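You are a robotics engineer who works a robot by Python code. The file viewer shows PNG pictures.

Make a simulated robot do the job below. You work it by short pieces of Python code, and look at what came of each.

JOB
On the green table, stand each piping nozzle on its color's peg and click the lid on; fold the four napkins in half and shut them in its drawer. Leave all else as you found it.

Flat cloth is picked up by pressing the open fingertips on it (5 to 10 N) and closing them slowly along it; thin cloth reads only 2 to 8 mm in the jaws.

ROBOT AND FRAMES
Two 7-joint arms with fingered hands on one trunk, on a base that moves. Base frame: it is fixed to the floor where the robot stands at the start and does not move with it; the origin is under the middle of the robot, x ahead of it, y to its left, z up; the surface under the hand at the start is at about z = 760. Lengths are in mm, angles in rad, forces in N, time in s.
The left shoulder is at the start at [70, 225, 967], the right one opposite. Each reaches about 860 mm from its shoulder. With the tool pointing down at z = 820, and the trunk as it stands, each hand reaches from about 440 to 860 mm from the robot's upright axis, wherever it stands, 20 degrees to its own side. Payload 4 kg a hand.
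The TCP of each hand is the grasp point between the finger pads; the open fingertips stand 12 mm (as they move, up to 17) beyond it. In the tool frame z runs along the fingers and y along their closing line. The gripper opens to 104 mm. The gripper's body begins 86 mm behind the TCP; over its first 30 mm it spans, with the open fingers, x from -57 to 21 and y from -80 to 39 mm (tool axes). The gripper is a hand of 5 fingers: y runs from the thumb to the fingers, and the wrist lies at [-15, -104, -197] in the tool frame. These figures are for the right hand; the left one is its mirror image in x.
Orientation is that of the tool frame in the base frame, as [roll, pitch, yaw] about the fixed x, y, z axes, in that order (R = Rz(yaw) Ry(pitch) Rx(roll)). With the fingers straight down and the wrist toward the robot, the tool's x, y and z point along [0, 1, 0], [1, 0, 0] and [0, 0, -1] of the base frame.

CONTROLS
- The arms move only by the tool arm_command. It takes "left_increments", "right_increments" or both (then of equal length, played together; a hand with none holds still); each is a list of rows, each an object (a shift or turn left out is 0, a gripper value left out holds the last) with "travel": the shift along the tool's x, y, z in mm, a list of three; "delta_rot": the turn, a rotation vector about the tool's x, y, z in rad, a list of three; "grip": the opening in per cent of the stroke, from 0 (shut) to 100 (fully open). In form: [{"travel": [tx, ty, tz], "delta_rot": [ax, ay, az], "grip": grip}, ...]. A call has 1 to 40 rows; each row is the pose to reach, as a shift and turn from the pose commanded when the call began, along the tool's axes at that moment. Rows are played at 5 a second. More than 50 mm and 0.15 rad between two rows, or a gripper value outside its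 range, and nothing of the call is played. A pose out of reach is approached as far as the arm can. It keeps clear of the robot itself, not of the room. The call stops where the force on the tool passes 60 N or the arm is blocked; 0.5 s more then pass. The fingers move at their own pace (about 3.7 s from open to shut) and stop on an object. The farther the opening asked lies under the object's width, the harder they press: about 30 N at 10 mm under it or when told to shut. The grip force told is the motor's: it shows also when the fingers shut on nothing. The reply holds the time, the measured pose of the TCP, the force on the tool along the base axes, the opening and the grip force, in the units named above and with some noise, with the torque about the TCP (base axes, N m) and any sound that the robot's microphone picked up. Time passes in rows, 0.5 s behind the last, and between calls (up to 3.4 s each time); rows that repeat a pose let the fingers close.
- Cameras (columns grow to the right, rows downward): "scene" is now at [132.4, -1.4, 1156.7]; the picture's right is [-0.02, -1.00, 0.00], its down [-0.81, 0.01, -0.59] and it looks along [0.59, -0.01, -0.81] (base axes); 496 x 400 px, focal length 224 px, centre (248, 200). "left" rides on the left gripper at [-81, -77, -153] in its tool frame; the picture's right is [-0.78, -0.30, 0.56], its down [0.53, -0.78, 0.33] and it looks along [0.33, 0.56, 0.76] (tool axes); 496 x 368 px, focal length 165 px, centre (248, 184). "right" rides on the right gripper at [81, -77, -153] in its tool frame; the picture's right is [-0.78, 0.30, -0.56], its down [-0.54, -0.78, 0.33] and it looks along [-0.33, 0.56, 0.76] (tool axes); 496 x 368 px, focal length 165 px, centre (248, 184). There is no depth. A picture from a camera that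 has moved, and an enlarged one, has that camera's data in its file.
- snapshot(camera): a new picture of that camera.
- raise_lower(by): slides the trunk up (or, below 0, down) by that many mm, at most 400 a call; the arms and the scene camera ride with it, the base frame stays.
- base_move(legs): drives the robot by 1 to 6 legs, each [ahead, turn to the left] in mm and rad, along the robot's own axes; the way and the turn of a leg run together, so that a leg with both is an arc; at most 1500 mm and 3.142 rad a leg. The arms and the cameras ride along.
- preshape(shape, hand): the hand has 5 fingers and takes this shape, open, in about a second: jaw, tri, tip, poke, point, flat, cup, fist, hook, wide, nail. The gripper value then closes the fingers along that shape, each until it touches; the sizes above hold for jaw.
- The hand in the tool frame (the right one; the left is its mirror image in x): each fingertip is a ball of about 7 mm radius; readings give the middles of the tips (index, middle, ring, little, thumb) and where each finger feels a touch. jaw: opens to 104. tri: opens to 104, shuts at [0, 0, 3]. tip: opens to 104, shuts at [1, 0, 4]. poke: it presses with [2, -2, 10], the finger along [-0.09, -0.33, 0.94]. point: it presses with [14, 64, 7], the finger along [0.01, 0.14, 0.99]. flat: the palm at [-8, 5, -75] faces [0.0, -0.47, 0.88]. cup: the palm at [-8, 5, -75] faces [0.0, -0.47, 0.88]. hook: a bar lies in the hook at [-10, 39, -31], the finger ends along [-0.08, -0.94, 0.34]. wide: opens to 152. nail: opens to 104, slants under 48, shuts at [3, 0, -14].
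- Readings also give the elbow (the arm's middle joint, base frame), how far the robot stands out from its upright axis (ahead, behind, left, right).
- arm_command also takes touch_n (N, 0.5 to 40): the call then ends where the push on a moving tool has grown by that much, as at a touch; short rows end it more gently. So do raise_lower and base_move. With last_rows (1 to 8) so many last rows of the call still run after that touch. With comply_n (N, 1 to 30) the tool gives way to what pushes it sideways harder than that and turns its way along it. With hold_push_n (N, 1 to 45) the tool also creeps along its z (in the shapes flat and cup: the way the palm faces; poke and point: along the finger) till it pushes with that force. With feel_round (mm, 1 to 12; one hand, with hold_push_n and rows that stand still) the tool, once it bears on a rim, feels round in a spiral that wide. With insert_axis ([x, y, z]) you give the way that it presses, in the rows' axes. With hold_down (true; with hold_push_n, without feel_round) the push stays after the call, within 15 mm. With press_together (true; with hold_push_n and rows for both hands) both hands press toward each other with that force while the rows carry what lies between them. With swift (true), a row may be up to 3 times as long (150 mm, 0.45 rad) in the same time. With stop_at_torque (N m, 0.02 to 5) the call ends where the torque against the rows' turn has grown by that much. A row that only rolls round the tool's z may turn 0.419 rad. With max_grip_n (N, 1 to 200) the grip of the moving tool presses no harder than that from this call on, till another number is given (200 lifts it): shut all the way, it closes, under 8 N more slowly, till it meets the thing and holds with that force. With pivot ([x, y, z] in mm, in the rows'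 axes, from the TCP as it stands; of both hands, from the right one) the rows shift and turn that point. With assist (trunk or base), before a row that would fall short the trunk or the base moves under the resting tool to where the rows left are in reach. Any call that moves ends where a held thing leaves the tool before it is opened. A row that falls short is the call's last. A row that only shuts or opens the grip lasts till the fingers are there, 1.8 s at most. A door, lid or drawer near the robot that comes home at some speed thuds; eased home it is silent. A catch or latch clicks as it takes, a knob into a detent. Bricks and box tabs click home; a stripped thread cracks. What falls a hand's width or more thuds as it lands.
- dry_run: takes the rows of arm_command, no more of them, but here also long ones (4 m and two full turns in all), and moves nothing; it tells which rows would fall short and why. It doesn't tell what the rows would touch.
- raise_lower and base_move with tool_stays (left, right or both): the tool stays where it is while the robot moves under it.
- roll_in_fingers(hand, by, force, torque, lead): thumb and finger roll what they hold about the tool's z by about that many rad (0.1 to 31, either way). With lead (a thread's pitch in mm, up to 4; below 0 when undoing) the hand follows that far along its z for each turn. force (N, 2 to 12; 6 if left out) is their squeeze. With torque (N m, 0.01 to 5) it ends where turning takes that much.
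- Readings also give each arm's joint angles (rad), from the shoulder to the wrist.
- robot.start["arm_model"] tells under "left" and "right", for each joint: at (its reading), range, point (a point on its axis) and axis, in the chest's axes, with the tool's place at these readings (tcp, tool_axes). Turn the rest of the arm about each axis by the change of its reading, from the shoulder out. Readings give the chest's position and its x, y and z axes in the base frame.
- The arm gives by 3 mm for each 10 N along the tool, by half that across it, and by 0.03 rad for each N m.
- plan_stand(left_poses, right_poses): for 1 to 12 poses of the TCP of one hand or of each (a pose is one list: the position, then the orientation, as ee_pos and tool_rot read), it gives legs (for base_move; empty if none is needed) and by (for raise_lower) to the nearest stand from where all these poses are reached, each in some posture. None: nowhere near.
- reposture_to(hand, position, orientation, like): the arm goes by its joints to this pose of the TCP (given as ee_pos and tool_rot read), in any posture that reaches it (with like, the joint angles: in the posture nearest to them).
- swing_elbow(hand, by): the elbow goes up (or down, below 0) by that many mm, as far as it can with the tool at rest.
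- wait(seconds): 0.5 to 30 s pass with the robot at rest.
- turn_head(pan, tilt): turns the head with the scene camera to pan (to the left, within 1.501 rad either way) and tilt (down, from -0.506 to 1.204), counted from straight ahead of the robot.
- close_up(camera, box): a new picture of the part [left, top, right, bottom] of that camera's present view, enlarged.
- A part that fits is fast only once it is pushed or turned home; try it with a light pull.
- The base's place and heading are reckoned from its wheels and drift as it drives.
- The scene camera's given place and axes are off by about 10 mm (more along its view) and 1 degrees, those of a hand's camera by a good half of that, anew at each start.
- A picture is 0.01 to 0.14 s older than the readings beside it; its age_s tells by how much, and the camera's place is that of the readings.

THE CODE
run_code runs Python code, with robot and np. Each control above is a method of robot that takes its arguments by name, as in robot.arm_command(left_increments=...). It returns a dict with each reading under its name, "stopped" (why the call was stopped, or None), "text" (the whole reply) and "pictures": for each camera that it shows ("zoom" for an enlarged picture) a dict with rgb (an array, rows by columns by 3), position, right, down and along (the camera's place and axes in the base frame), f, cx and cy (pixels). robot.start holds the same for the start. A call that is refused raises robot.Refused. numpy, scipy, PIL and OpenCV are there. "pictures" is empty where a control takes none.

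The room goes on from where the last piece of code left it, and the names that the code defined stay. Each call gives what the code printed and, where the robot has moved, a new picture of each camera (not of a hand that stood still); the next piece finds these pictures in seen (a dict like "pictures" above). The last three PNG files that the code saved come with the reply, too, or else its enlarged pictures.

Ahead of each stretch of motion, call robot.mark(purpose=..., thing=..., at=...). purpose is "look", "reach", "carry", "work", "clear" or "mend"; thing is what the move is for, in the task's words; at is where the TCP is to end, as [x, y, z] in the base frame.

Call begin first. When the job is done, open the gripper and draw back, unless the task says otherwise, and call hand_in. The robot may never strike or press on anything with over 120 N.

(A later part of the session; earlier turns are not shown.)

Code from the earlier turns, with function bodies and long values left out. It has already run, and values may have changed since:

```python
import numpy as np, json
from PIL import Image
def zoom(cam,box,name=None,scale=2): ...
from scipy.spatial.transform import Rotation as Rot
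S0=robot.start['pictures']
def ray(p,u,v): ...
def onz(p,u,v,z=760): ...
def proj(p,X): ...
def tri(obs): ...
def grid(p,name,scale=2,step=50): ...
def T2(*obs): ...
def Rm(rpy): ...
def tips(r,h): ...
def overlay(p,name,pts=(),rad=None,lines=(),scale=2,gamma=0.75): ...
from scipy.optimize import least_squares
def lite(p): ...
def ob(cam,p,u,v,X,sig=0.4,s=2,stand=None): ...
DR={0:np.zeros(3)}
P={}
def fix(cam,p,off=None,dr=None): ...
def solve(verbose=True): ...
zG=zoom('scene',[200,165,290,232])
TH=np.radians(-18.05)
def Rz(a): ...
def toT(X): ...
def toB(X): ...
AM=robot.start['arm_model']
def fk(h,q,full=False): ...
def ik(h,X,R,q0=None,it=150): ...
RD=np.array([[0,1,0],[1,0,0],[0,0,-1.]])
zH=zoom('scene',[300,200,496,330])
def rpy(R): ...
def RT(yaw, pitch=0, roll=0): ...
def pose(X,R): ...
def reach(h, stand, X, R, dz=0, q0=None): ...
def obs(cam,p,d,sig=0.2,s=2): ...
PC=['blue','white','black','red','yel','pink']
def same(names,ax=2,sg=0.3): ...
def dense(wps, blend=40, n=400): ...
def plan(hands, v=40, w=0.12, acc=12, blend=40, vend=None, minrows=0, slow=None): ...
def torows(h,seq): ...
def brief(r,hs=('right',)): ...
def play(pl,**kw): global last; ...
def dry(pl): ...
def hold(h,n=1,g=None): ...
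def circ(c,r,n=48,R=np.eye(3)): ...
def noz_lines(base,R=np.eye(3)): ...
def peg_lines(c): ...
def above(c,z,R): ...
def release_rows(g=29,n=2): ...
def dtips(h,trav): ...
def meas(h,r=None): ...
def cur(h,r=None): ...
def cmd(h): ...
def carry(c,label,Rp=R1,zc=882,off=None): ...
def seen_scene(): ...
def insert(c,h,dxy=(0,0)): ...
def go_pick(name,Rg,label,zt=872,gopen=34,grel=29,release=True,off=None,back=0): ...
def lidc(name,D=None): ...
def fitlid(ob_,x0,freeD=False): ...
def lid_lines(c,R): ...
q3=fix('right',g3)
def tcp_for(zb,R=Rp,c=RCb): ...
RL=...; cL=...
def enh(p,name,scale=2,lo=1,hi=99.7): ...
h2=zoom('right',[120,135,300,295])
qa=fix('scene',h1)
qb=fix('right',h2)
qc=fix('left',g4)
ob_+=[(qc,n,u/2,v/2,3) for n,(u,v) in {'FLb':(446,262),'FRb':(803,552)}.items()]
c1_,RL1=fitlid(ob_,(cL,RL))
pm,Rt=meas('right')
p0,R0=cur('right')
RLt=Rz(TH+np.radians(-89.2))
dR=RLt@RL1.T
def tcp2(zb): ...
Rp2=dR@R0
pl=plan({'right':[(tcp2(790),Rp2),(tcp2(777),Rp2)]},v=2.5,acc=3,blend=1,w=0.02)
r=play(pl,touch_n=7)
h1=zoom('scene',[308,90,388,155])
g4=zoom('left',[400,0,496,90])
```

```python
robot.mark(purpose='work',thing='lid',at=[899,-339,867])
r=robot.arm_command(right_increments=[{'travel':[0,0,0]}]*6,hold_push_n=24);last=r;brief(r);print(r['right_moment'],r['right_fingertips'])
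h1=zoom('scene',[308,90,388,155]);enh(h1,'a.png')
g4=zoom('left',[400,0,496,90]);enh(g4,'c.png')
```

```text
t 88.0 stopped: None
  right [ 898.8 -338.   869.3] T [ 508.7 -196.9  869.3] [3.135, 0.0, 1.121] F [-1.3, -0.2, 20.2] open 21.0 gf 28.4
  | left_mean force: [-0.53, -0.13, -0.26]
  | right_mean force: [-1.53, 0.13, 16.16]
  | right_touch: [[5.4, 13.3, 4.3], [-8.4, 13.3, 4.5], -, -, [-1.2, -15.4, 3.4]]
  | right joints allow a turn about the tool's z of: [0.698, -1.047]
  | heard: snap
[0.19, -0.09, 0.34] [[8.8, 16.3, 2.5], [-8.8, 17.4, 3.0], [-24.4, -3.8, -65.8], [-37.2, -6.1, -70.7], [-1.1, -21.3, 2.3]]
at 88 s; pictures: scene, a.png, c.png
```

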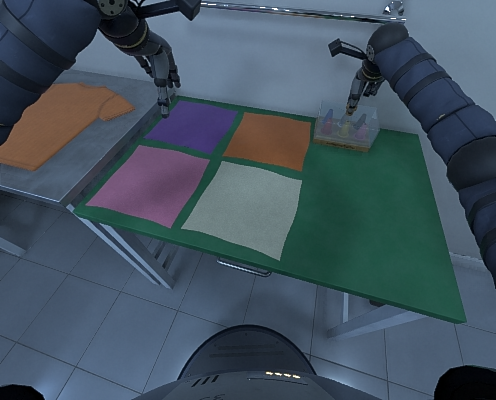

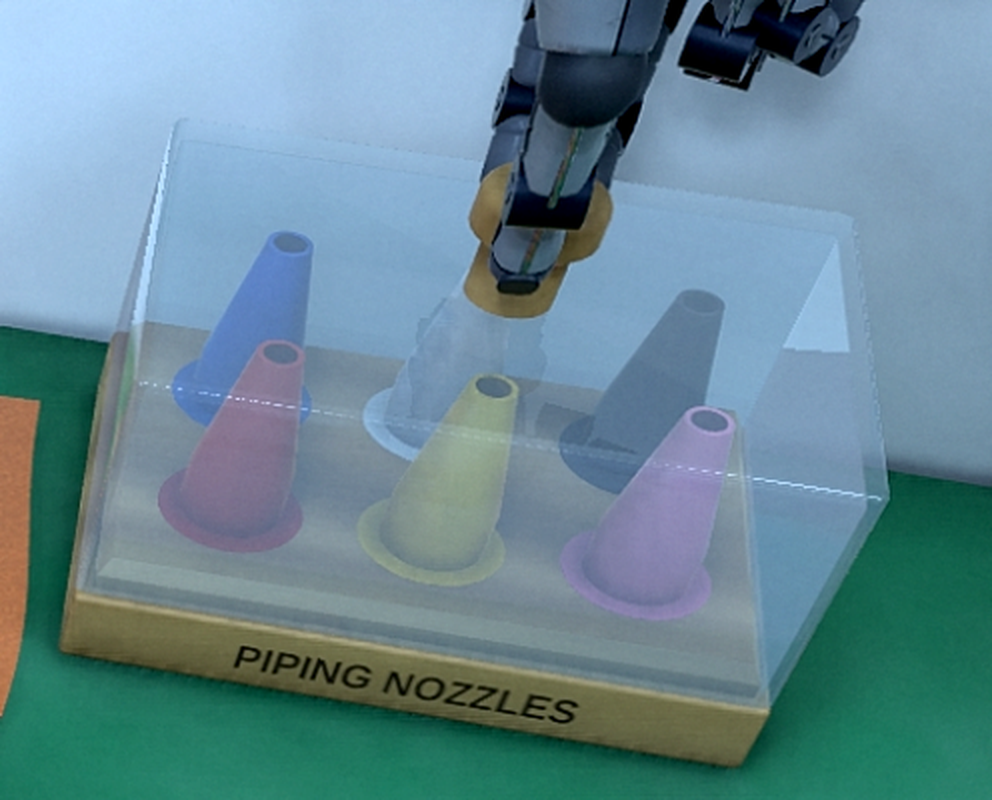

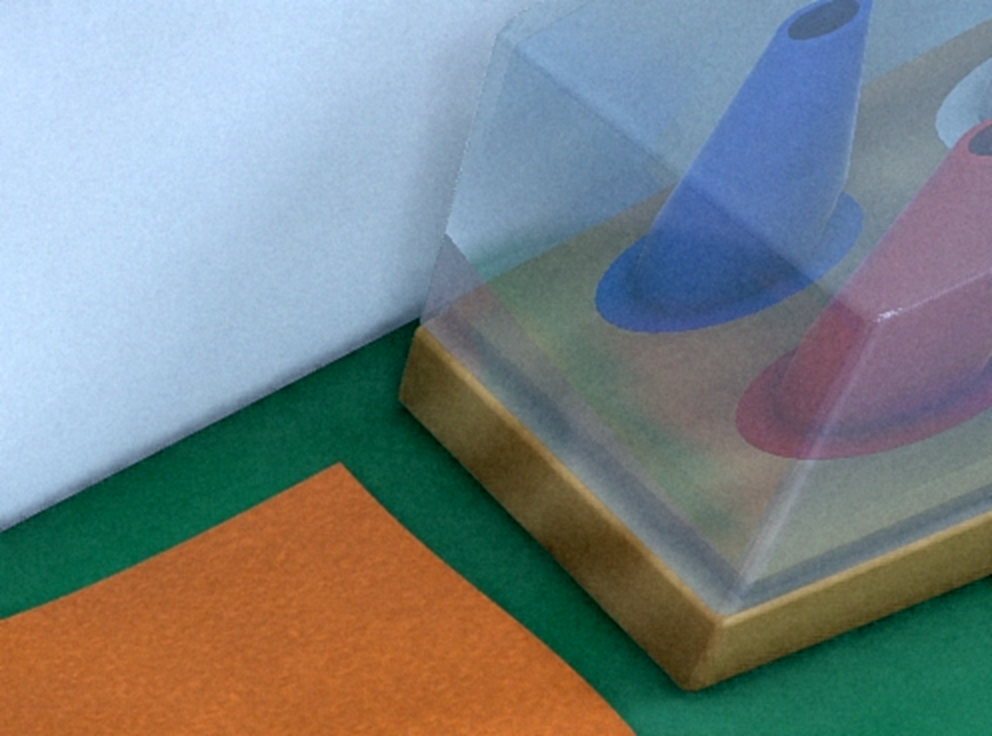

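```python
p0,R0=cur('right');print(p0)
X=np.r_[p0[:2],873.0]
n=4
r=play({'right':[(p0+(X-p0)*(i+1)/n,R0,None) for i in range(n)]+[(X,R0,None)]*2});print(r['right_fingertips'])
h1=zoom('scene',[308,90,388,155]);enh(h1,'a.png')
g4=zoom('left',[400,0,496,90]);enh(g4,'c.png')
```

```text
[ 898.8 -339.6  853.6]
t 89.5 stopped: None
  right [ 899.5 -340.1  870.8] T [ 510.  -198.7  870.8] [-3.135, 0.009, 1.119] F [-0.3, 1.4, -5.0] open 20.7 gf 28.5
  | left_mean force: [0.3, -0.53, -0.98]
  | right_mean force: [-0.51, 1.49, -4.62]
  | right_touch: [[5.6, 12.9, 3.5], [-7.9, 13.2, 3.4], -, -, [-0.1, -15.8, 2.8]]
  | right joints allow a turn about the tool's z of: [0.698, -1.047]
[[8.6, 15.5, 4.7], [-8.8, 17.4, 3.0], [-24.4, -3.8, -65.8], [-37.2, -6.1, -70.7], [-0.6, -20.3, 2.3]]
at 90 s; pictures: scene, left, a.png, c.png
```

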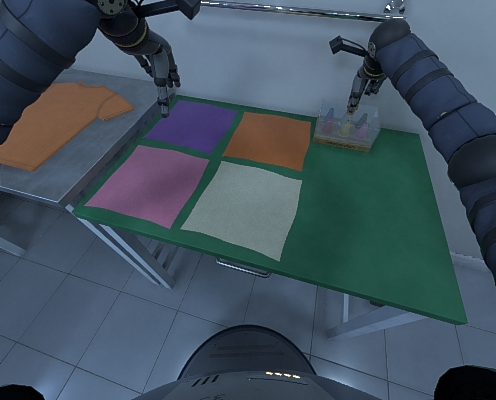

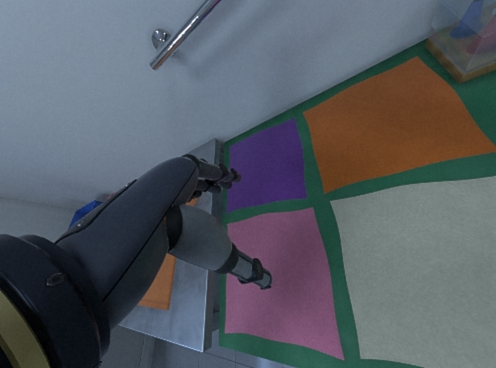

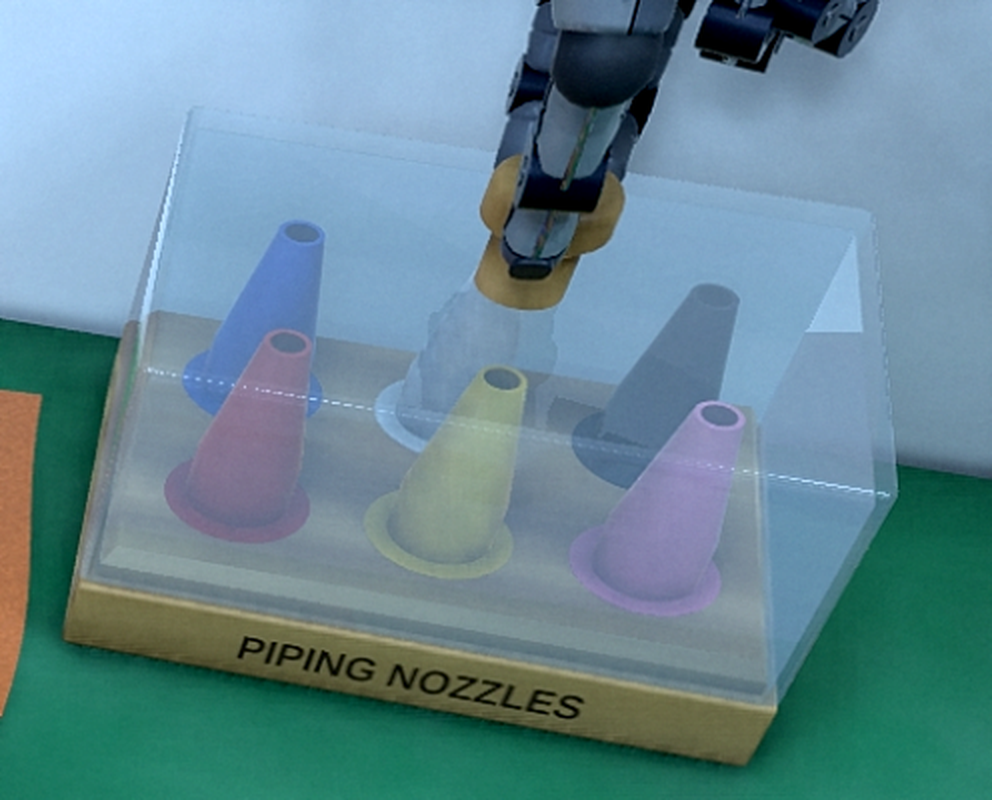

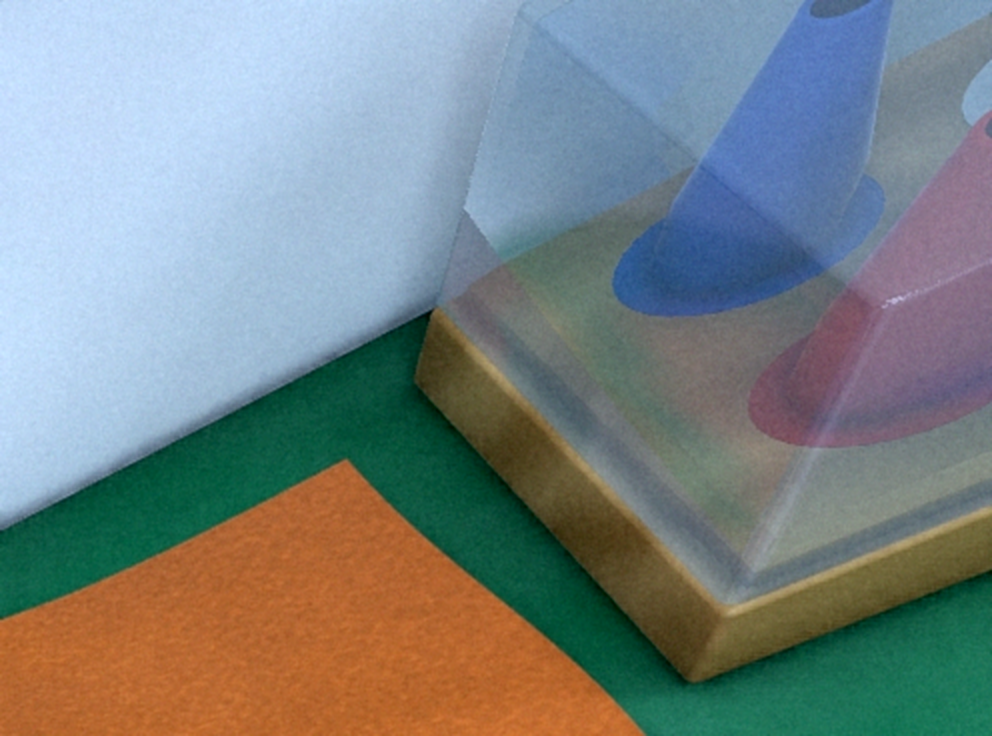

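```python
p0,R0=cur('right')
X=np.r_[p0[:2],867.5]
robot.mark(purpose='clear',thing='lid',at=list(X+[0,0,40]))
r=play({'right':[(p0+(X-p0)*0.5,R0,None),(X,R0,None),(X,R0,None),(X,R0,46)]})
d1=zoom('scene',[200,235,290,300]);enh(d1,'a.png')
d2=zoom('scene',[60,190,480,340]);enh(d2,'b.png')
h1=zoom('scene',[308,90,388,155]);enh(h1,'c.png')
```

```text
t 91.6 stopped: None
  right [ 899.4 -339.5  868.2] T [ 509.7 -198.1  868.2] [-3.136, 0.007, 1.117] F [0.7, 0.6, 1.5] open 48.0 gf 0.1
  | left_mean force: [0.01, -1.28, -1.47]
  | right_mean force: [0.21, 0.22, 2.1]
  | right joints allow a turn about the tool's z of: [0.698, -1.047]
at 92 s; pictures: scene, right, a.png, b.png, c.png
```

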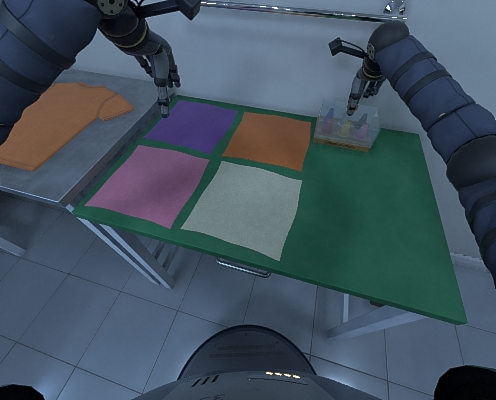

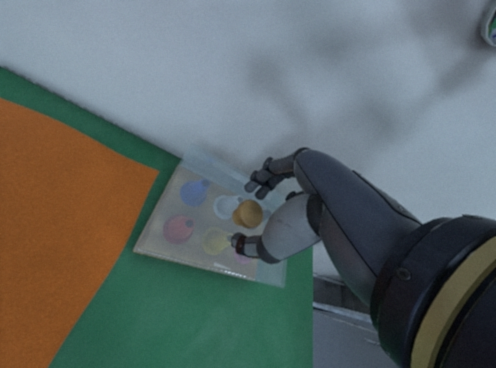

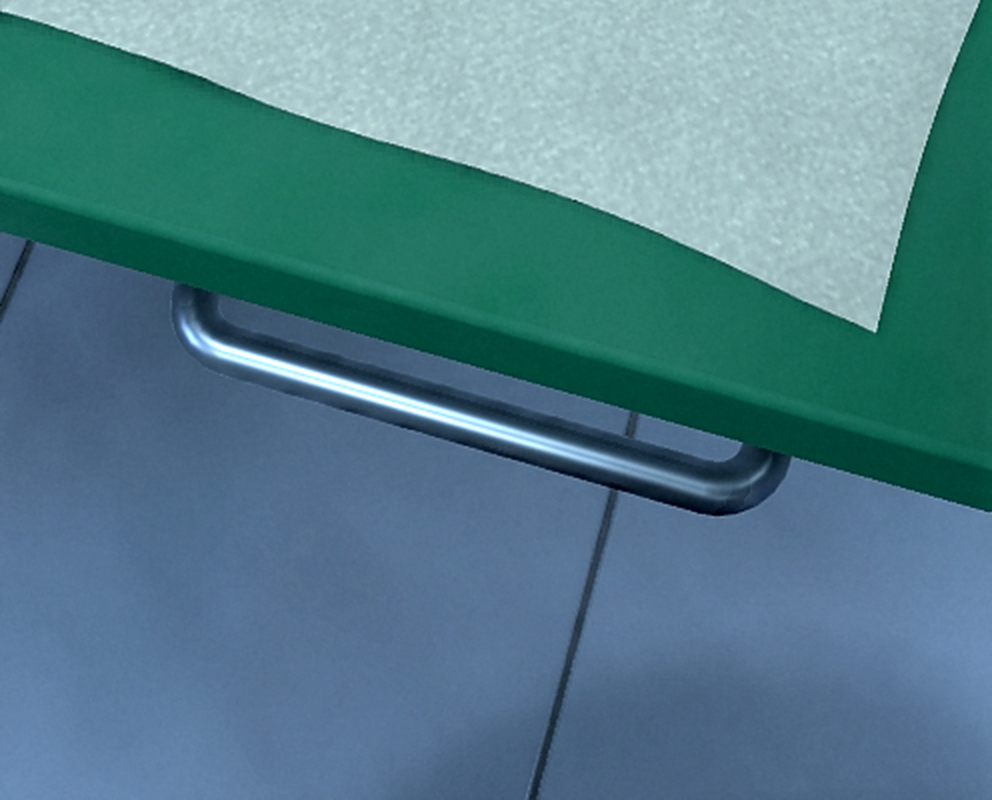

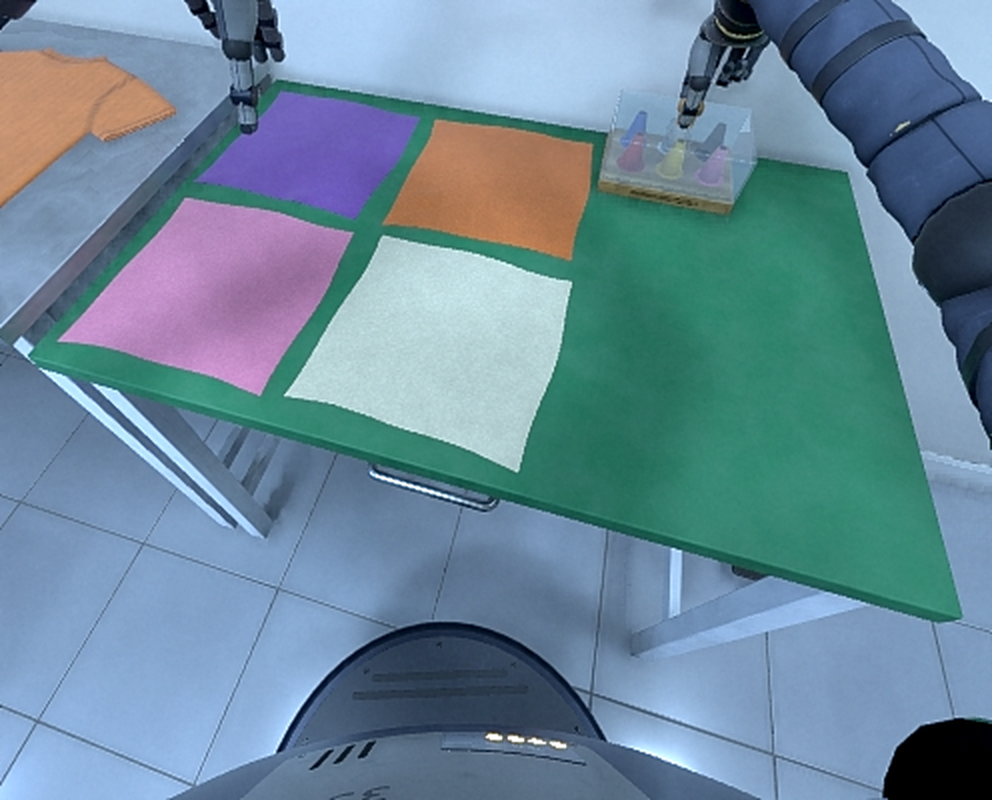

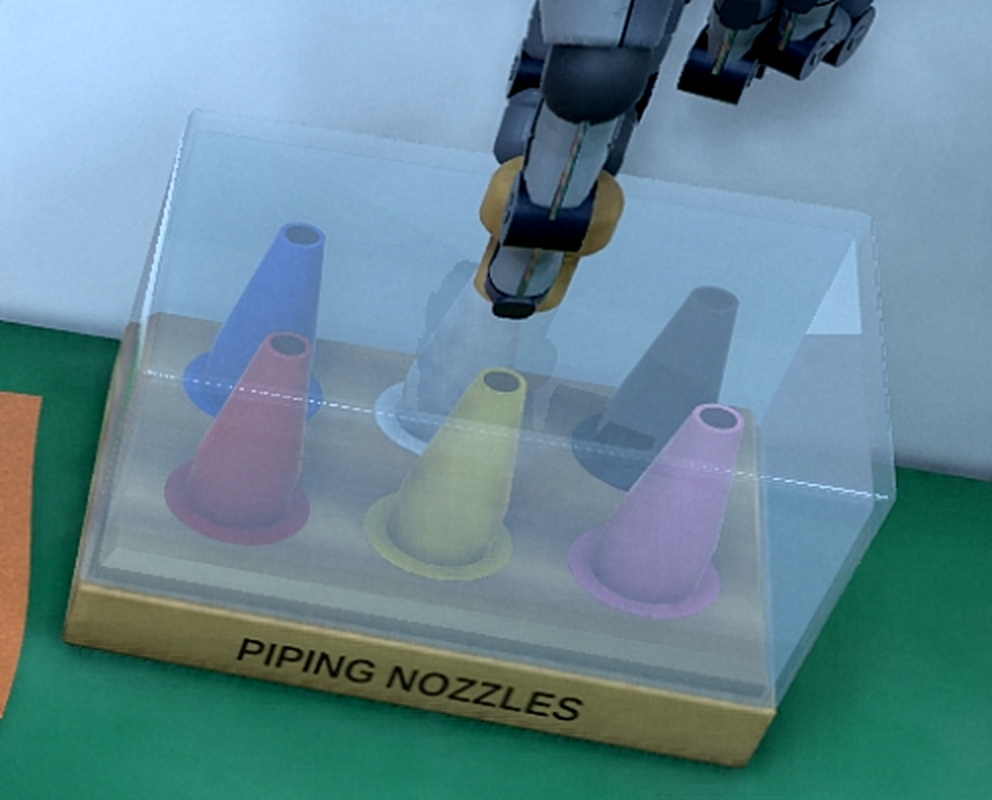

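```python
def uz(obs_):
    A=np.zeros((2,2));b=np.zeros(2)
    for p,u,v in obs_:
        o,d=ray(p,u/2,v/2);o=toT(o)[[0,2]];d=(Rz(-TH)@d)[[0,2]];d/=np.linalg.norm(d);M=np.eye(2)-np.outer(d,d);A+=M;b+=M@o
    return np.linalg.solve(A,b)
qG=fix('scene',zG,dr=DR[0]);qD=fix('scene',d1)
print('bar',uz([(qG,460,437),(qD,470,420)]),'table bottom edge',uz([(qG,500,322),(qD,500,374)]),'top edge',uz([(qG,500,236),(qD,500,322)]))
hb=uz([(qG,460,437),(qD,470,420)])
for q,uv in [(qG,(180,355)),(qG,(740,490)),(qD,(195,330)),(qD,(750,487))]: print(toT(onz(q,uv[0]/2,uv[1]/2,hb[1])))
for zz in (620,640,650): print('drawer bottom edge',zz,toT(onz(qG,900/2,508/2,zz)),toT(onz(fix('scene',zH,dr=DR[0]),278/2,201/2,zz)))
print('post at panel',toT(onz(qG,775/2,392/2,hb[1])))
qn=fix('scene',d2)
NAP={'cream':[(285,395),(519,472),(572,281),(382,236)],'pink':[(58,341),(261,396),(352,233),(186,197)],'orange':[(383,223),(572,261),(594,143),(435,119)],'purple':[(195,181),(355,218),(420,117),(282,91)]}
for k,v in NAP.items(): print(k,[toT(onz(qn,a/2,b/2,760.5))[:2] for a,b in v])
def Rr(yaw,pitch=0): return Rz(yaw)@Rot.from_rotvec([0,-pitch,0]).as_matrix()@RD
lo,hi=np.array(AM['right']['range']).T
for z in (660,780):
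  for dz in (0,100,200,300):
    for y in (0,-105,-210):
        out=[]
        for x in (250,300,350,400,450,750,775,800,825):
            q,e,er=ik('right',np.array([x,y,z-967-dz]),Rr(0.3)); out.append('%4d'%x if e<2 and er<0.01 else '   -')
        print(z,dz,y,' '.join(out))
```

```text
bar [  3.1 673.6] table bottom edge [ -4.2 730. ] top edge [ -3.3 757.3]
[  7.8  69.4 673.6]
[  6.5 -69.6 673.6]
[  5.8  68.3 673.6]
[  5.9 -67.8 673.6]
drawer bottom edge 620 [  49.6 -105.4  620. ] [  48.4 -305.   620. ]
drawer bottom edge 640 [  35.5 -105.7  640. ] [  34.3 -297.7  640. ]
drawer bottom edge 650 [  28.5 -105.9  650. ] [  27.3 -294.   650. ]
post at panel [ 36.6 -71.1 673.6]
cream [array([ 29.6, 164. ]), array([ 15.2, -86.1]), array([ 269.5, -101.2]), array([279.3, 147.8])]
pink [array([ 22.2, 438.4]), array([ 21.6, 187.4]), array([273.7, 187.5]), array([277. , 436.5])]
orange [array([302.9, 154.9]), array([302.9, -96.6]), array([560.1, -94.9]), array([554.8, 157.7])]
purple [array([311.2, 443.4]), array([301.8, 194.4]), array([553.6, 182.6]), array([563.2, 431.5])]
660 0 0    -  300  350  400  450  750    -    -    -
660 0 -105    -    -    -  400  450  750  775    -    -
660 0 -210    -    -    -  400  450  750  775    -    -
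660 100 0  250  300  350  400  450    -    -    -    -
660 100 -105    -  300  350  400  450  750    -    -    -
660 100 -210    -  300  350  400  450  750    -    -    -
660 200 0  250  300  350  400  450    -    -    -    -
660 200 -105  250  300  350  400  450    -    -    -    -
660 200 -210  250  300  350  400  450    -    -    -    -
660 300 0  250  300  350  400  450    -    -    -    -
660 300 -105  250  300  350  400  450    -    -    -    -
660 300 -210  250  300  350  400  450    -    -    -    -
780 0 0    -    -  350  400  450  750  775    -    -
780 0 -105    -    -    -  400  450  750  775  800    -
780 0 -210    -    -    -    -  450  750  775  800    -
780 100 0    -  300  350  400  450  750  775    -    -
780 100 -105    -    -    -  400  450  750  775    -    -
780 100 -210    -    -    -  400  450  750  775  800    -
780 200 0  250  300  350  400  450  750    -    -    -
780 200 -105    -  300  350  400  450  750  775    -    -
780 200 -210    -    -  350  400  450  750  775    -    -
780 300 0  250  300  350  400  450    -    -    -    -
780 300 -105  250  300  350  400  450    -    -    -    -
780 300 -210  250  300  350  400  450    -    -    -    -
at 92 s; pictures: none, as the robot has not moved
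```

```python
for dz in (0,100):
 for p in (70,80):
  for yaw in (0,0.25):
    q=np.array(last['right_joint angles']);out=[]
    for x in (680,650,600,500,400,350,300):
        q,e,er=ik('right',np.array([x,-170,674-967-dz]),Rr(yaw,np.radians(p)),q0=q,it=300); out.append('%d:%.0f/%.2f'%(x,e,np.minimum(q-lo,hi-q).min()))
        if x==500: qq=q.copy()
    print(dz,p,yaw,out,qq.round(2).tolist())
def drive(s,legs):
    u,w,h=s
    for L,a in legs:
        if abs(a)<1e-6: u+=L*np.cos(h);w+=L*np.sin(h)
        else: u+=L/a*(np.sin(h+a)-np.sin(h));w-=L/a*(np.cos(h+a)-np.cos(h));h+=a
    return np.array([u,w,h])
def stand():
    x,y,h=last['robot x, y, heading'];c=last['chest position'];return np.r_[toT([c[0],c[1],0])[:2],h-TH]
print(stand())
```

```text
0 70 0 ['680:0/0.88', '650:0/0.93', '600:0/0.80', '500:0/0.54', '400:0/0.38', '350:0/0.33', '300:0/0.31'] [0.17, 0.77, -1.07, 1.97, -1.49, -1.16, 1.94]
0 70 0.25 ['680:0/0.40', '650:0/0.47', '600:0/0.57', '500:0/0.56', '400:0/0.38', '350:0/0.33', '300:0/0.31'] [-0.15, 0.67, -0.56, 1.95, -1.91, -0.6, 2.34]
0 80 0 ['680:0/0.65', '650:0/0.71', '600:0/0.79', '500:0/0.69', '400:0/0.52', '350:0/0.48', '300:0/0.43'] [0.19, 0.72, -1.11, 1.82, -1.71, -1.26, 2.11]
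0 80 0.25 ['680:0/0.21', '650:0/0.27', '600:0/0.36', '500:0/0.49', '400:0/0.53', '350:0/0.48', '300:0/0.45'] [-0.03, 0.71, -0.75, 1.81, -2.07, -0.89, 2.51]
100 70 0 ['680:0/0.53', '650:0/0.60', '600:0/0.68', '500:0/0.78', '400:0/0.66', '350:0/0.58', '300:0/0.49'] [0.13, 0.62, -1.09, 1.6, -1.7, -1.19, 2.22]
100 70 0.25 ['680:0/0.10', '650:0/0.17', '600:0/0.27', '500:0/0.40', '400:0/0.47', '350:0/0.50', '300:0/0.52'] [-0.04, 0.62, -0.77, 1.59, -2.13, -0.85, 2.6]
100 80 0 ['680:0/0.31', '650:0/0.39', '600:0/0.50', '500:0/0.63', '400:0/0.51', '350:0/0.43', '300:0/0.35'] [0.17, 0.56, -1.14, 1.42, -1.87, -1.35, 2.37]
100 80 0.25 ['680:0/0.02', '650:0/0.11', '600:0/0.24', '500:0/0.40', '400:0/0.52', '350:0/0.47', '300:0/0.39'] [0.3, 0.68, -1.32, 1.4, -1.91, -1.32, 2.6]
[-315.5 -110.2    0.3]
at 92 s; pictures: none, as the robot has not moved
```

```python
p0,R0=cur('right')
X=np.array([640,-215,925.])
robot.mark(purpose='clear',thing='lid',at=list(X))
pl=plan({'right':[(np.r_[p0[:2],915],R0,46),(X,Rr(0,0.55),46)]},v=42,w=0.13,acc=12,blend=22)
d=dry(pl)
if 'every row' in d['text']:
    r=play(pl)
    robot.mark(purpose='look',thing='floor behind the robot',at=list(X))
    r=robot.turn_head(pan=1.5,tilt=0.95);last=r;print(r['stopped'],r['head pan, tilt'],r['stands out'])
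    s=robot.snapshot(camera='scene')['pictures']['scene'];grid(s,'a.png')
    q=fix('scene',s)
    overlay(q,'a.png',lines=[[toB([-650+270*np.cos(a),140+270*np.sin(a),0]) for a in np.linspace(0,2*np.pi,60)]])
```

```text
12 rows; every row is in reach
right fingertips at the last pose, as now bent (base frame): [[668.0, -206.0, 937.0], [668.0, -223.0, 938.0], [605.0, -240.0, 969.0], [601.0, -252.0, 975.0], [614.0, -215.0, 906.0]]
t 95.1 stopped: None
  right [ 639.8 -214.5  925. ] T [ 224.2 -159.7  925. ] [2.595, 0.001, 1.568] F [3.1, -1.6, 2.1] open 48.0 gf 0.1
  | right joints allow a turn about the tool's z of: [0.524, -4.538]
None [1.497, 0.948] [680.0, 270.0, 470.0, 580.0]
at 97 s; pictures: scene, right, a.png
```

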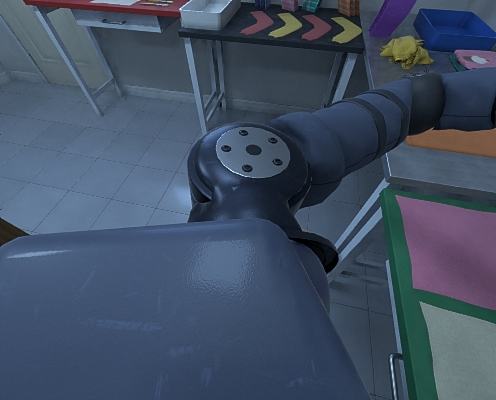

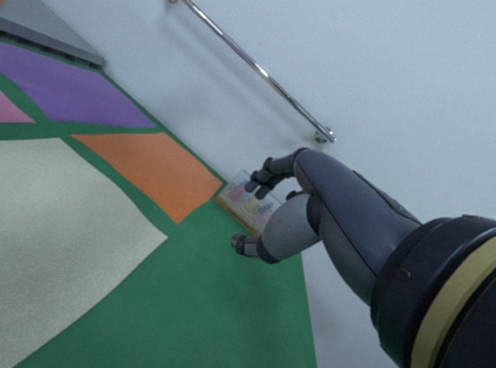

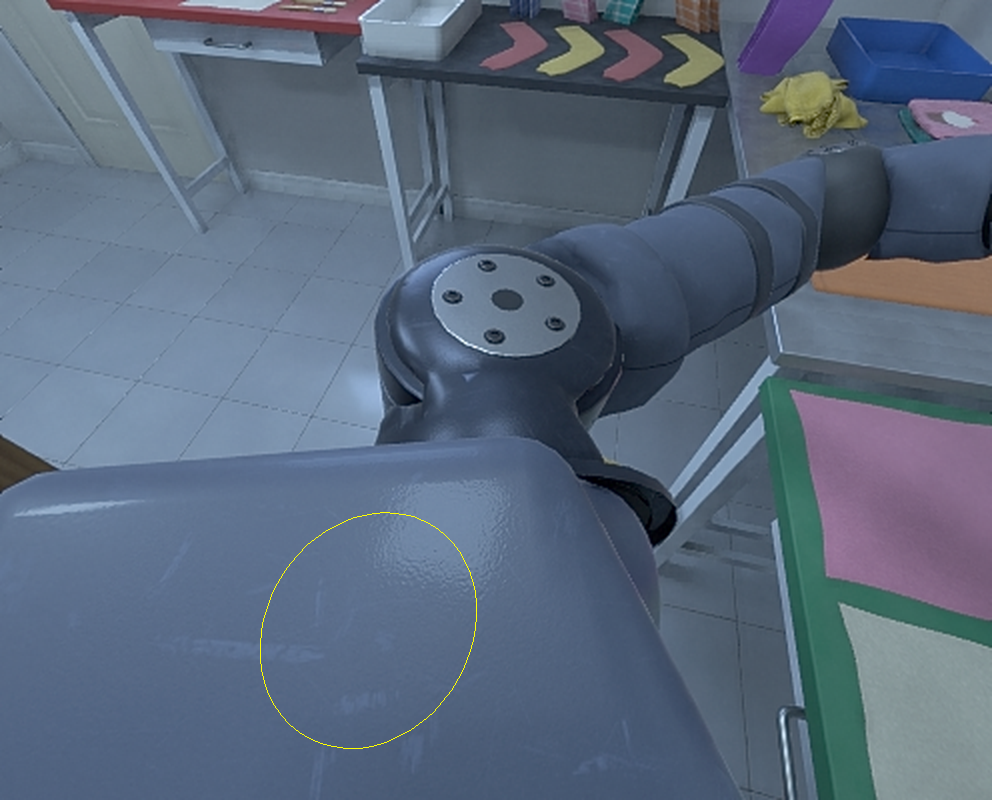

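```python
print(q['position'],toT(q['position']),q['along'])
for uv in [(0,437),(55,470),(0,490)]:
    print(uv,[toT(onz(q,uv[0]/2,uv[1]/2,z)) for z in (900,760,450,0)])
for uv in [(60,470),(380,445),(205,232),(410,265)]: print(uv,toT(onz(q,uv[0]/2,uv[1]/2,0)))
w1=zoom('scene',[0,190,83,257]);enh(w1,'a.png')
# what earlier pictures covered of the floor round the new stand
ring=[[toB([-650+270*np.cos(a),140+270*np.sin(a),0]) for a in np.linspace(0,2*np.pi,60)]]
overlay(q3,'b.png',lines=ring)
overlay(fix('left',S0['left']),'c.png',lines=ring)
```

```text
[ 199.    86.1 1244.1] [-288.   -10.5 1244.1] [ 0.1  0.6 -0.8]
(0, 437) [array([-767.9,   94.5,  900. ]), array([-963.2,  137.2,  760. ]), array([-1395.6,   231.7,   450. ]), array([-2023.2,   369. ,     0. ])]
(55, 470) [array([-694. ,   77.6,  900. ]), array([-859.2,  113.4,  760. ]), array([-1225.1,   192.7,   450. ]), array([-1756.1,   307.9,     0. ])]
(0, 490) [array([-724.1,   51.9,  900. ]), array([-901.5,   77.3,  760. ]), array([-1294.4,   133.5,   450. ]), array([-1864.8,   215.1,     0. ])]
(60, 470) [-1741.    311.3     0. ]
(380, 445) [-810.7  612.9    0. ]
(205, 232) [-2043.7  1520.      0. ]
(410, 265) [-1018.4  1499.4     0. ]
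at 97 s; pictures: a.png, b.png, c.png
```

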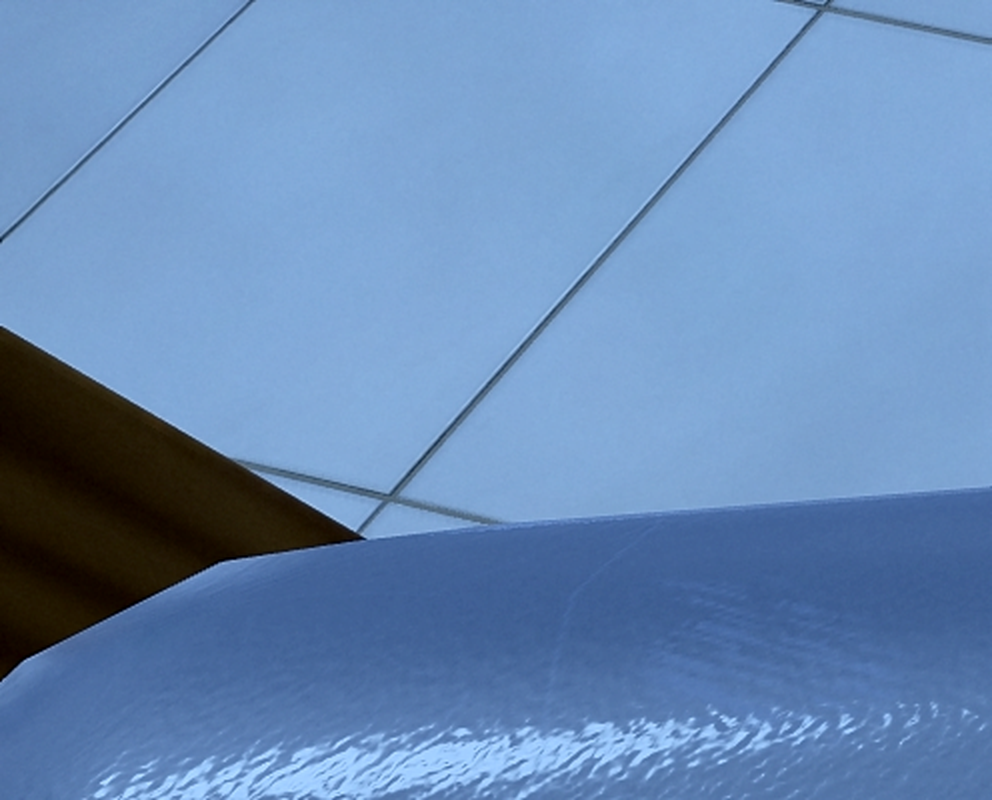

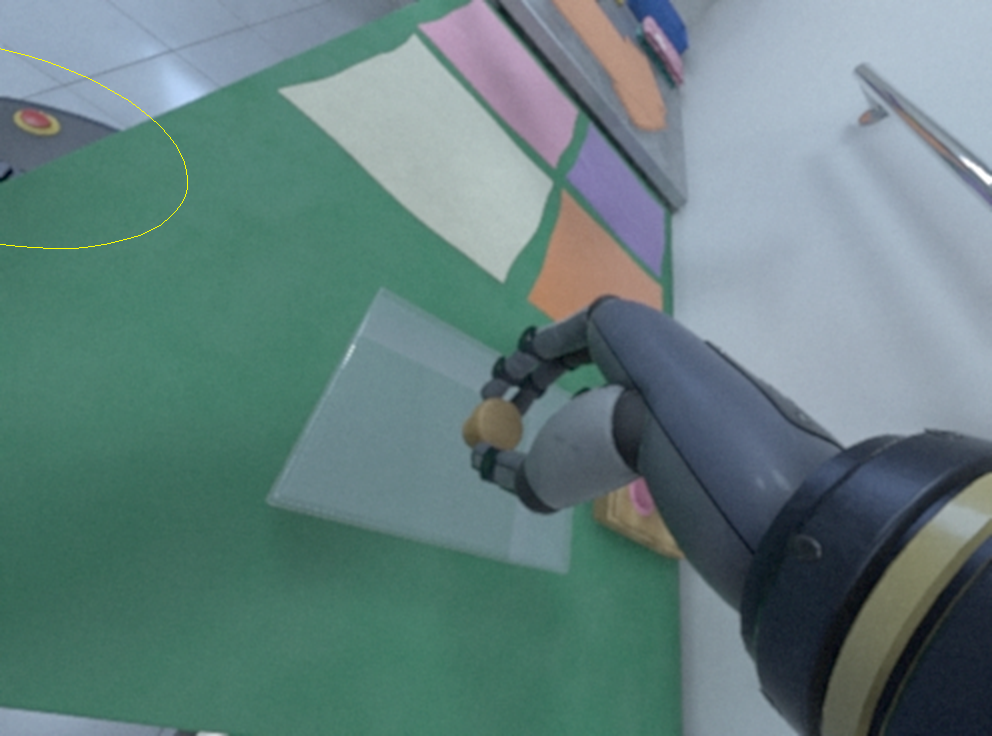

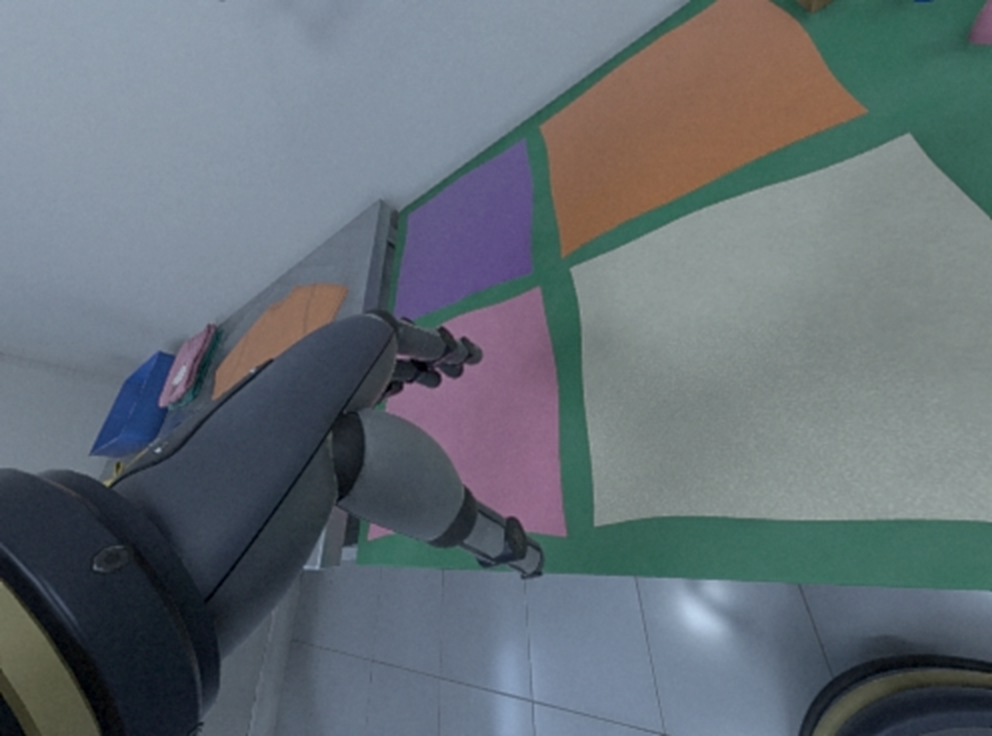

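```python
qw1=fix('scene',w1)
robot.mark(purpose='reach',thing='drawer',at=list(toB([5,-20,674])))
r=robot.base_move(legs=[[-110,0]]);last=r;print(r['stopped'],stand())
w2=zoom('scene',[0,150,166,284]);enh(w2,'a.png')
```

```text
None [-422.  -145.2    0.3]
at 99 s; pictures: scene, right, left, a.png
```

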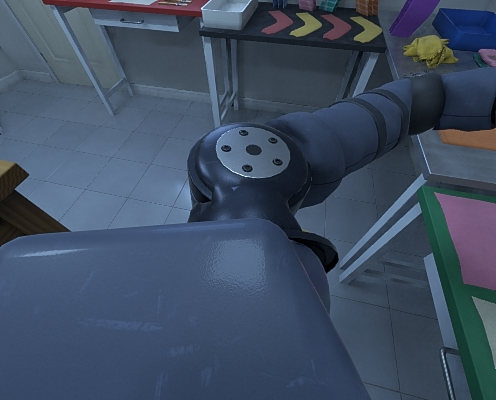

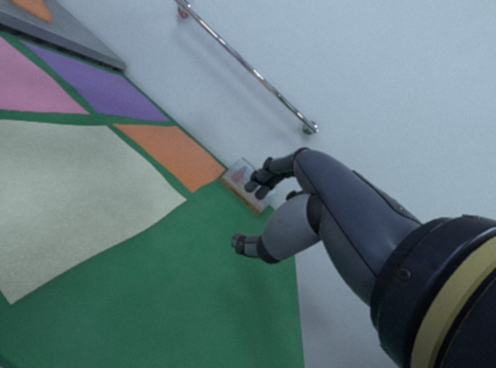

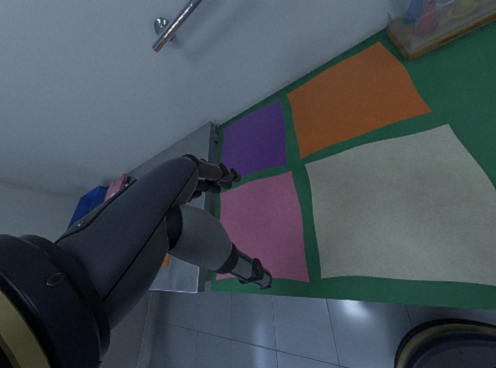

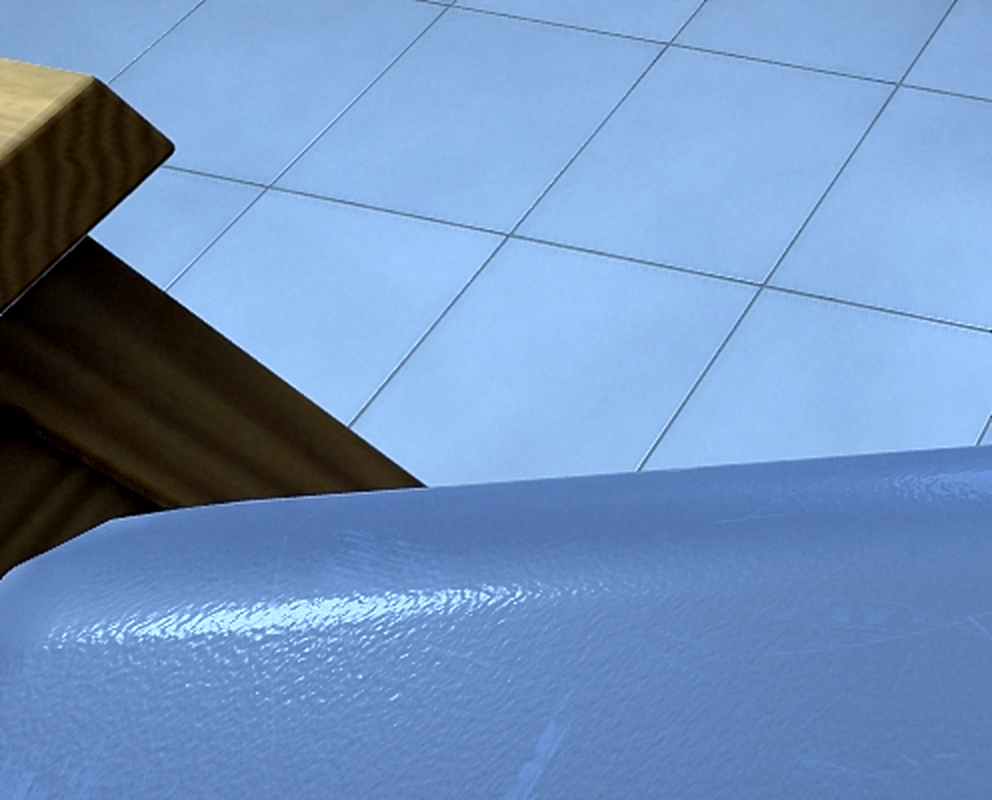

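```python
qw2=fix('scene',w2)
A=np.zeros((2,2));b=np.zeros(2)
for qq,uv in [(qw1,(180,430)),(qw2,(260,362))]:
    o,d=ray(qq,uv[0]/2,uv[1]/2);o=toT(o)[:2];d=(Rz(-TH)@d)[:2];d/=np.linalg.norm(d);M=np.eye(2)-np.outer(d,d);A+=M;b+=M@o
print('leg edge',np.linalg.solve(A,b))
for z in (700,760,820,880): print(z,toT(onz(qw2,95/2,76/2,z)),toT(onz(qw2,0,165/2,z)))
```

```text
leg edge [-947.8  136.2]
700 [-1289.    316.7   700. ] [-1284.    248.4   700. ]
760 [-1190.4   276.8   760. ] [-1186.   216.   760.]
820 [-1091.8   236.9   820. ] [-1087.9   183.6   820. ]
880 [-993.2  196.9  880. ] [-989.9  151.2  880. ]
at 99 s; pictures: none, as the robot has not moved
```

```python
for uv in [(393,497),(825,7)]: print('1',toT(onz(qw1,uv[0]/2,uv[1]/2,0)))
for uv in [(511,236),(668,43),(763,287),(898,84),(268,187)]: print('2',toT(onz(qw2,uv[0]/2,uv[1]/2,0)))
print(toT(qw1['position']),toT(qw2['position']))
for qq,uvs in [(qw1,[(2,327),(362,538)]),(qw2,[(88,235),(425,486)])]:
    print([np.degrees(np.arctan2(*(Rz(-TH)@ray(qq,a/2,b/2)[1])[[1,0]])).round(2) for a,b in uvs])
```

```text
1 [-1741.4   335.2     0. ]
1 [-1742.5   668.9     0. ]
2 [-1739.2   667.7     0. ]
2 [-1744.6  1004.3     0. ]
2 [-1407.    665.9     0. ]
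2 [-1409.3  1002.1     0. ]
2 [-2077.7   669.3     0. ]
[-288.   -10.5 1244.1] [-394.8  -45.5 1244.2]
[np.float64(167.47), np.float64(167.49)]
[np.float64(161.82), np.float64(161.86)]
at 99 s; pictures: none, as the robot has not moved
```

```python
s0=stand();goal=np.array([-600,140,0])
def mk(x): return [[-70,x[0]],[x[1],0],[-50,x[2]]]
sol=least_squares(lambda x:(drive(s0,mk(x))-goal)*[1,1,300],[-1.4,-250,1.1]);legs=[[float(a),float(b)] for a,b in mk(sol.x)];print(legs,drive(s0,legs))
robot.mark(purpose='reach',thing='drawer',at=list(toB([5,-15,674])))
r=robot.turn_head(pan=0,tilt=1.0);last=r
r=robot.base_move(legs=legs);last=r;brief(r,('left','right'));print(stand(),r['stands out'])
STAND=2
```

```text
[[-70.0, -1.5377127186604311], [-244.73750089553286, 0.0], [-50.0, 1.2256807886754546]] [-600.  140.    0.]
t 108.9 stopped: stopped in leg 1: the robot was blocked (the scanner: something stands in an arm's way); the commanded pose is now the measured one
  left [ 215.9 -533.1  991.8] T [ -80.1 -594.   991.8] [-3.14, 0.0, 0.145] F [-0.8, -0.1, -0.5] open 103.8 gf 0.1
  right [-154.6 -483.9  924.8] T [-447.6 -662.   924.8] [2.595, 0.0, 0.143] F [-1.1, -1.1, 1.8] open 48.0 gf 0.1
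  | stops so far: 1
  | stopped in leg 1: the robot was blocked (the scanner: something stands in an arm's way); the commanded pose is now the measured one
[-476.8 -121.    -1.1] [680.0, 270.0, 470.0, 580.0]
at 109 s; pictures: scene, right, left
```

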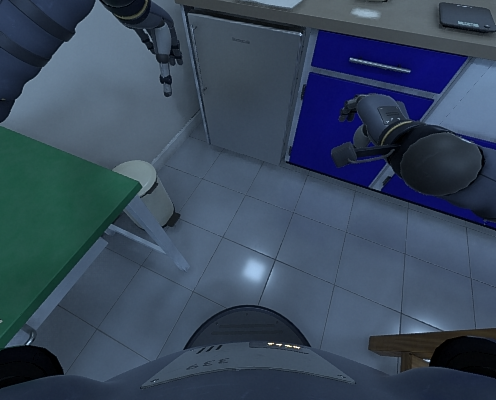

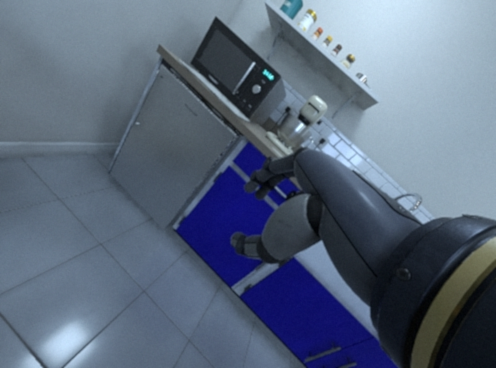

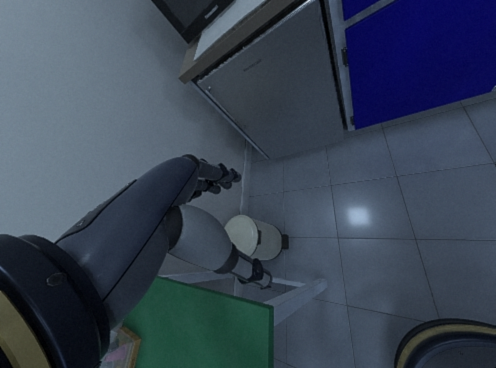

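```python
print(last['text'])
print('elbow',toT(last['right_elbow']),toT(last['left_elbow']))
s=seen['scene'];qs=fix('scene',s)
w3=zoom('scene',[350,290,496,400]);enh(w3,'a.png')
for z in (450,700,760,900): print(z,toT(onz(qs,369,336,z)),toT(onz(qs,495,330,z)))
```

```text
t: 108.9
left_ee_pos: [215.9, -533.1, 991.8]
left_tool_rot: [-3.14, 0.0, 0.145]
left_force: [-0.8, -0.1, -0.5]
left_moment: [-0.06, -0.11, -0.07]
left_opening: 103.8
left_grasp_force: 0.1
left_shape: jaw
left_fingertips: [[-6.5, 57.3, 2.7], [11.4, 58.9, 4.1], [28.1, 60.1, 0.3], [43.6, 57.3, -18.5], [0.6, -59.0, 2.4]]
left_joint angles: [1.445, 0.592, -1.014, 1.724, 0.965, -1.709, 0.911]
left_elbow: [427.0, -253.0, 1043.0]
right_ee_pos: [-154.6, -483.9, 924.8]
right_tool_rot: [2.595, 0.0, 0.143]
right_force: [-1.1, -1.1, 1.8]
right_moment: [0.33, -0.09, 0.44]
right_opening: 48.0
right_grasp_force: 0.1
right_shape: tri
right_fingertips: [[8.7, 30.7, 3.7], [-7.4, 30.8, 4.5], [-25.2, -7.6, -54.7], [-35.9, -8.4, -62.4], [0.1, -31.8, 3.4]]
right_joint angles: [0.862, 1.103, -0.925, 2.508, 0.255, -1.4, 1.243]
right_elbow: [-493.0, -233.0, 971.0]
trunk travel left (down, up): [-563.0, 377.0]
robot x, y, heading: [-13.3, 35.7, -1.428]
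stands out: [680.0, 270.0, 470.0, 580.0]
chest position: [-14.7, 39.5, 1067.7]
chest axes: [[0.1427, -0.9898, -0.0002], [0.9898, 0.1427, 0.0], [0.0, -0.0002, 1.0]]
head pan, tilt: [-0.002, 1.002]
stops so far: 1
stopped in leg 1: the robot was blocked (the scanner: something stands in an arm's way); the commanded pose is now the measured one
elbow [-847.1 -528.3  971. ] [  33.8 -262.3 1043. ]
450 [-740.4 -415.3  450. ] [-1086.5  -595.5   450. ]
700 [-638.6 -359.7  700. ] [-875.1 -482.9  700. ]
760 [-614.1 -346.4  760. ] [-824.4 -455.9  760. ]
900 [-557.1 -315.3  900. ] [-706.  -392.8  900. ]
at 109 s; pictures: a.png
```

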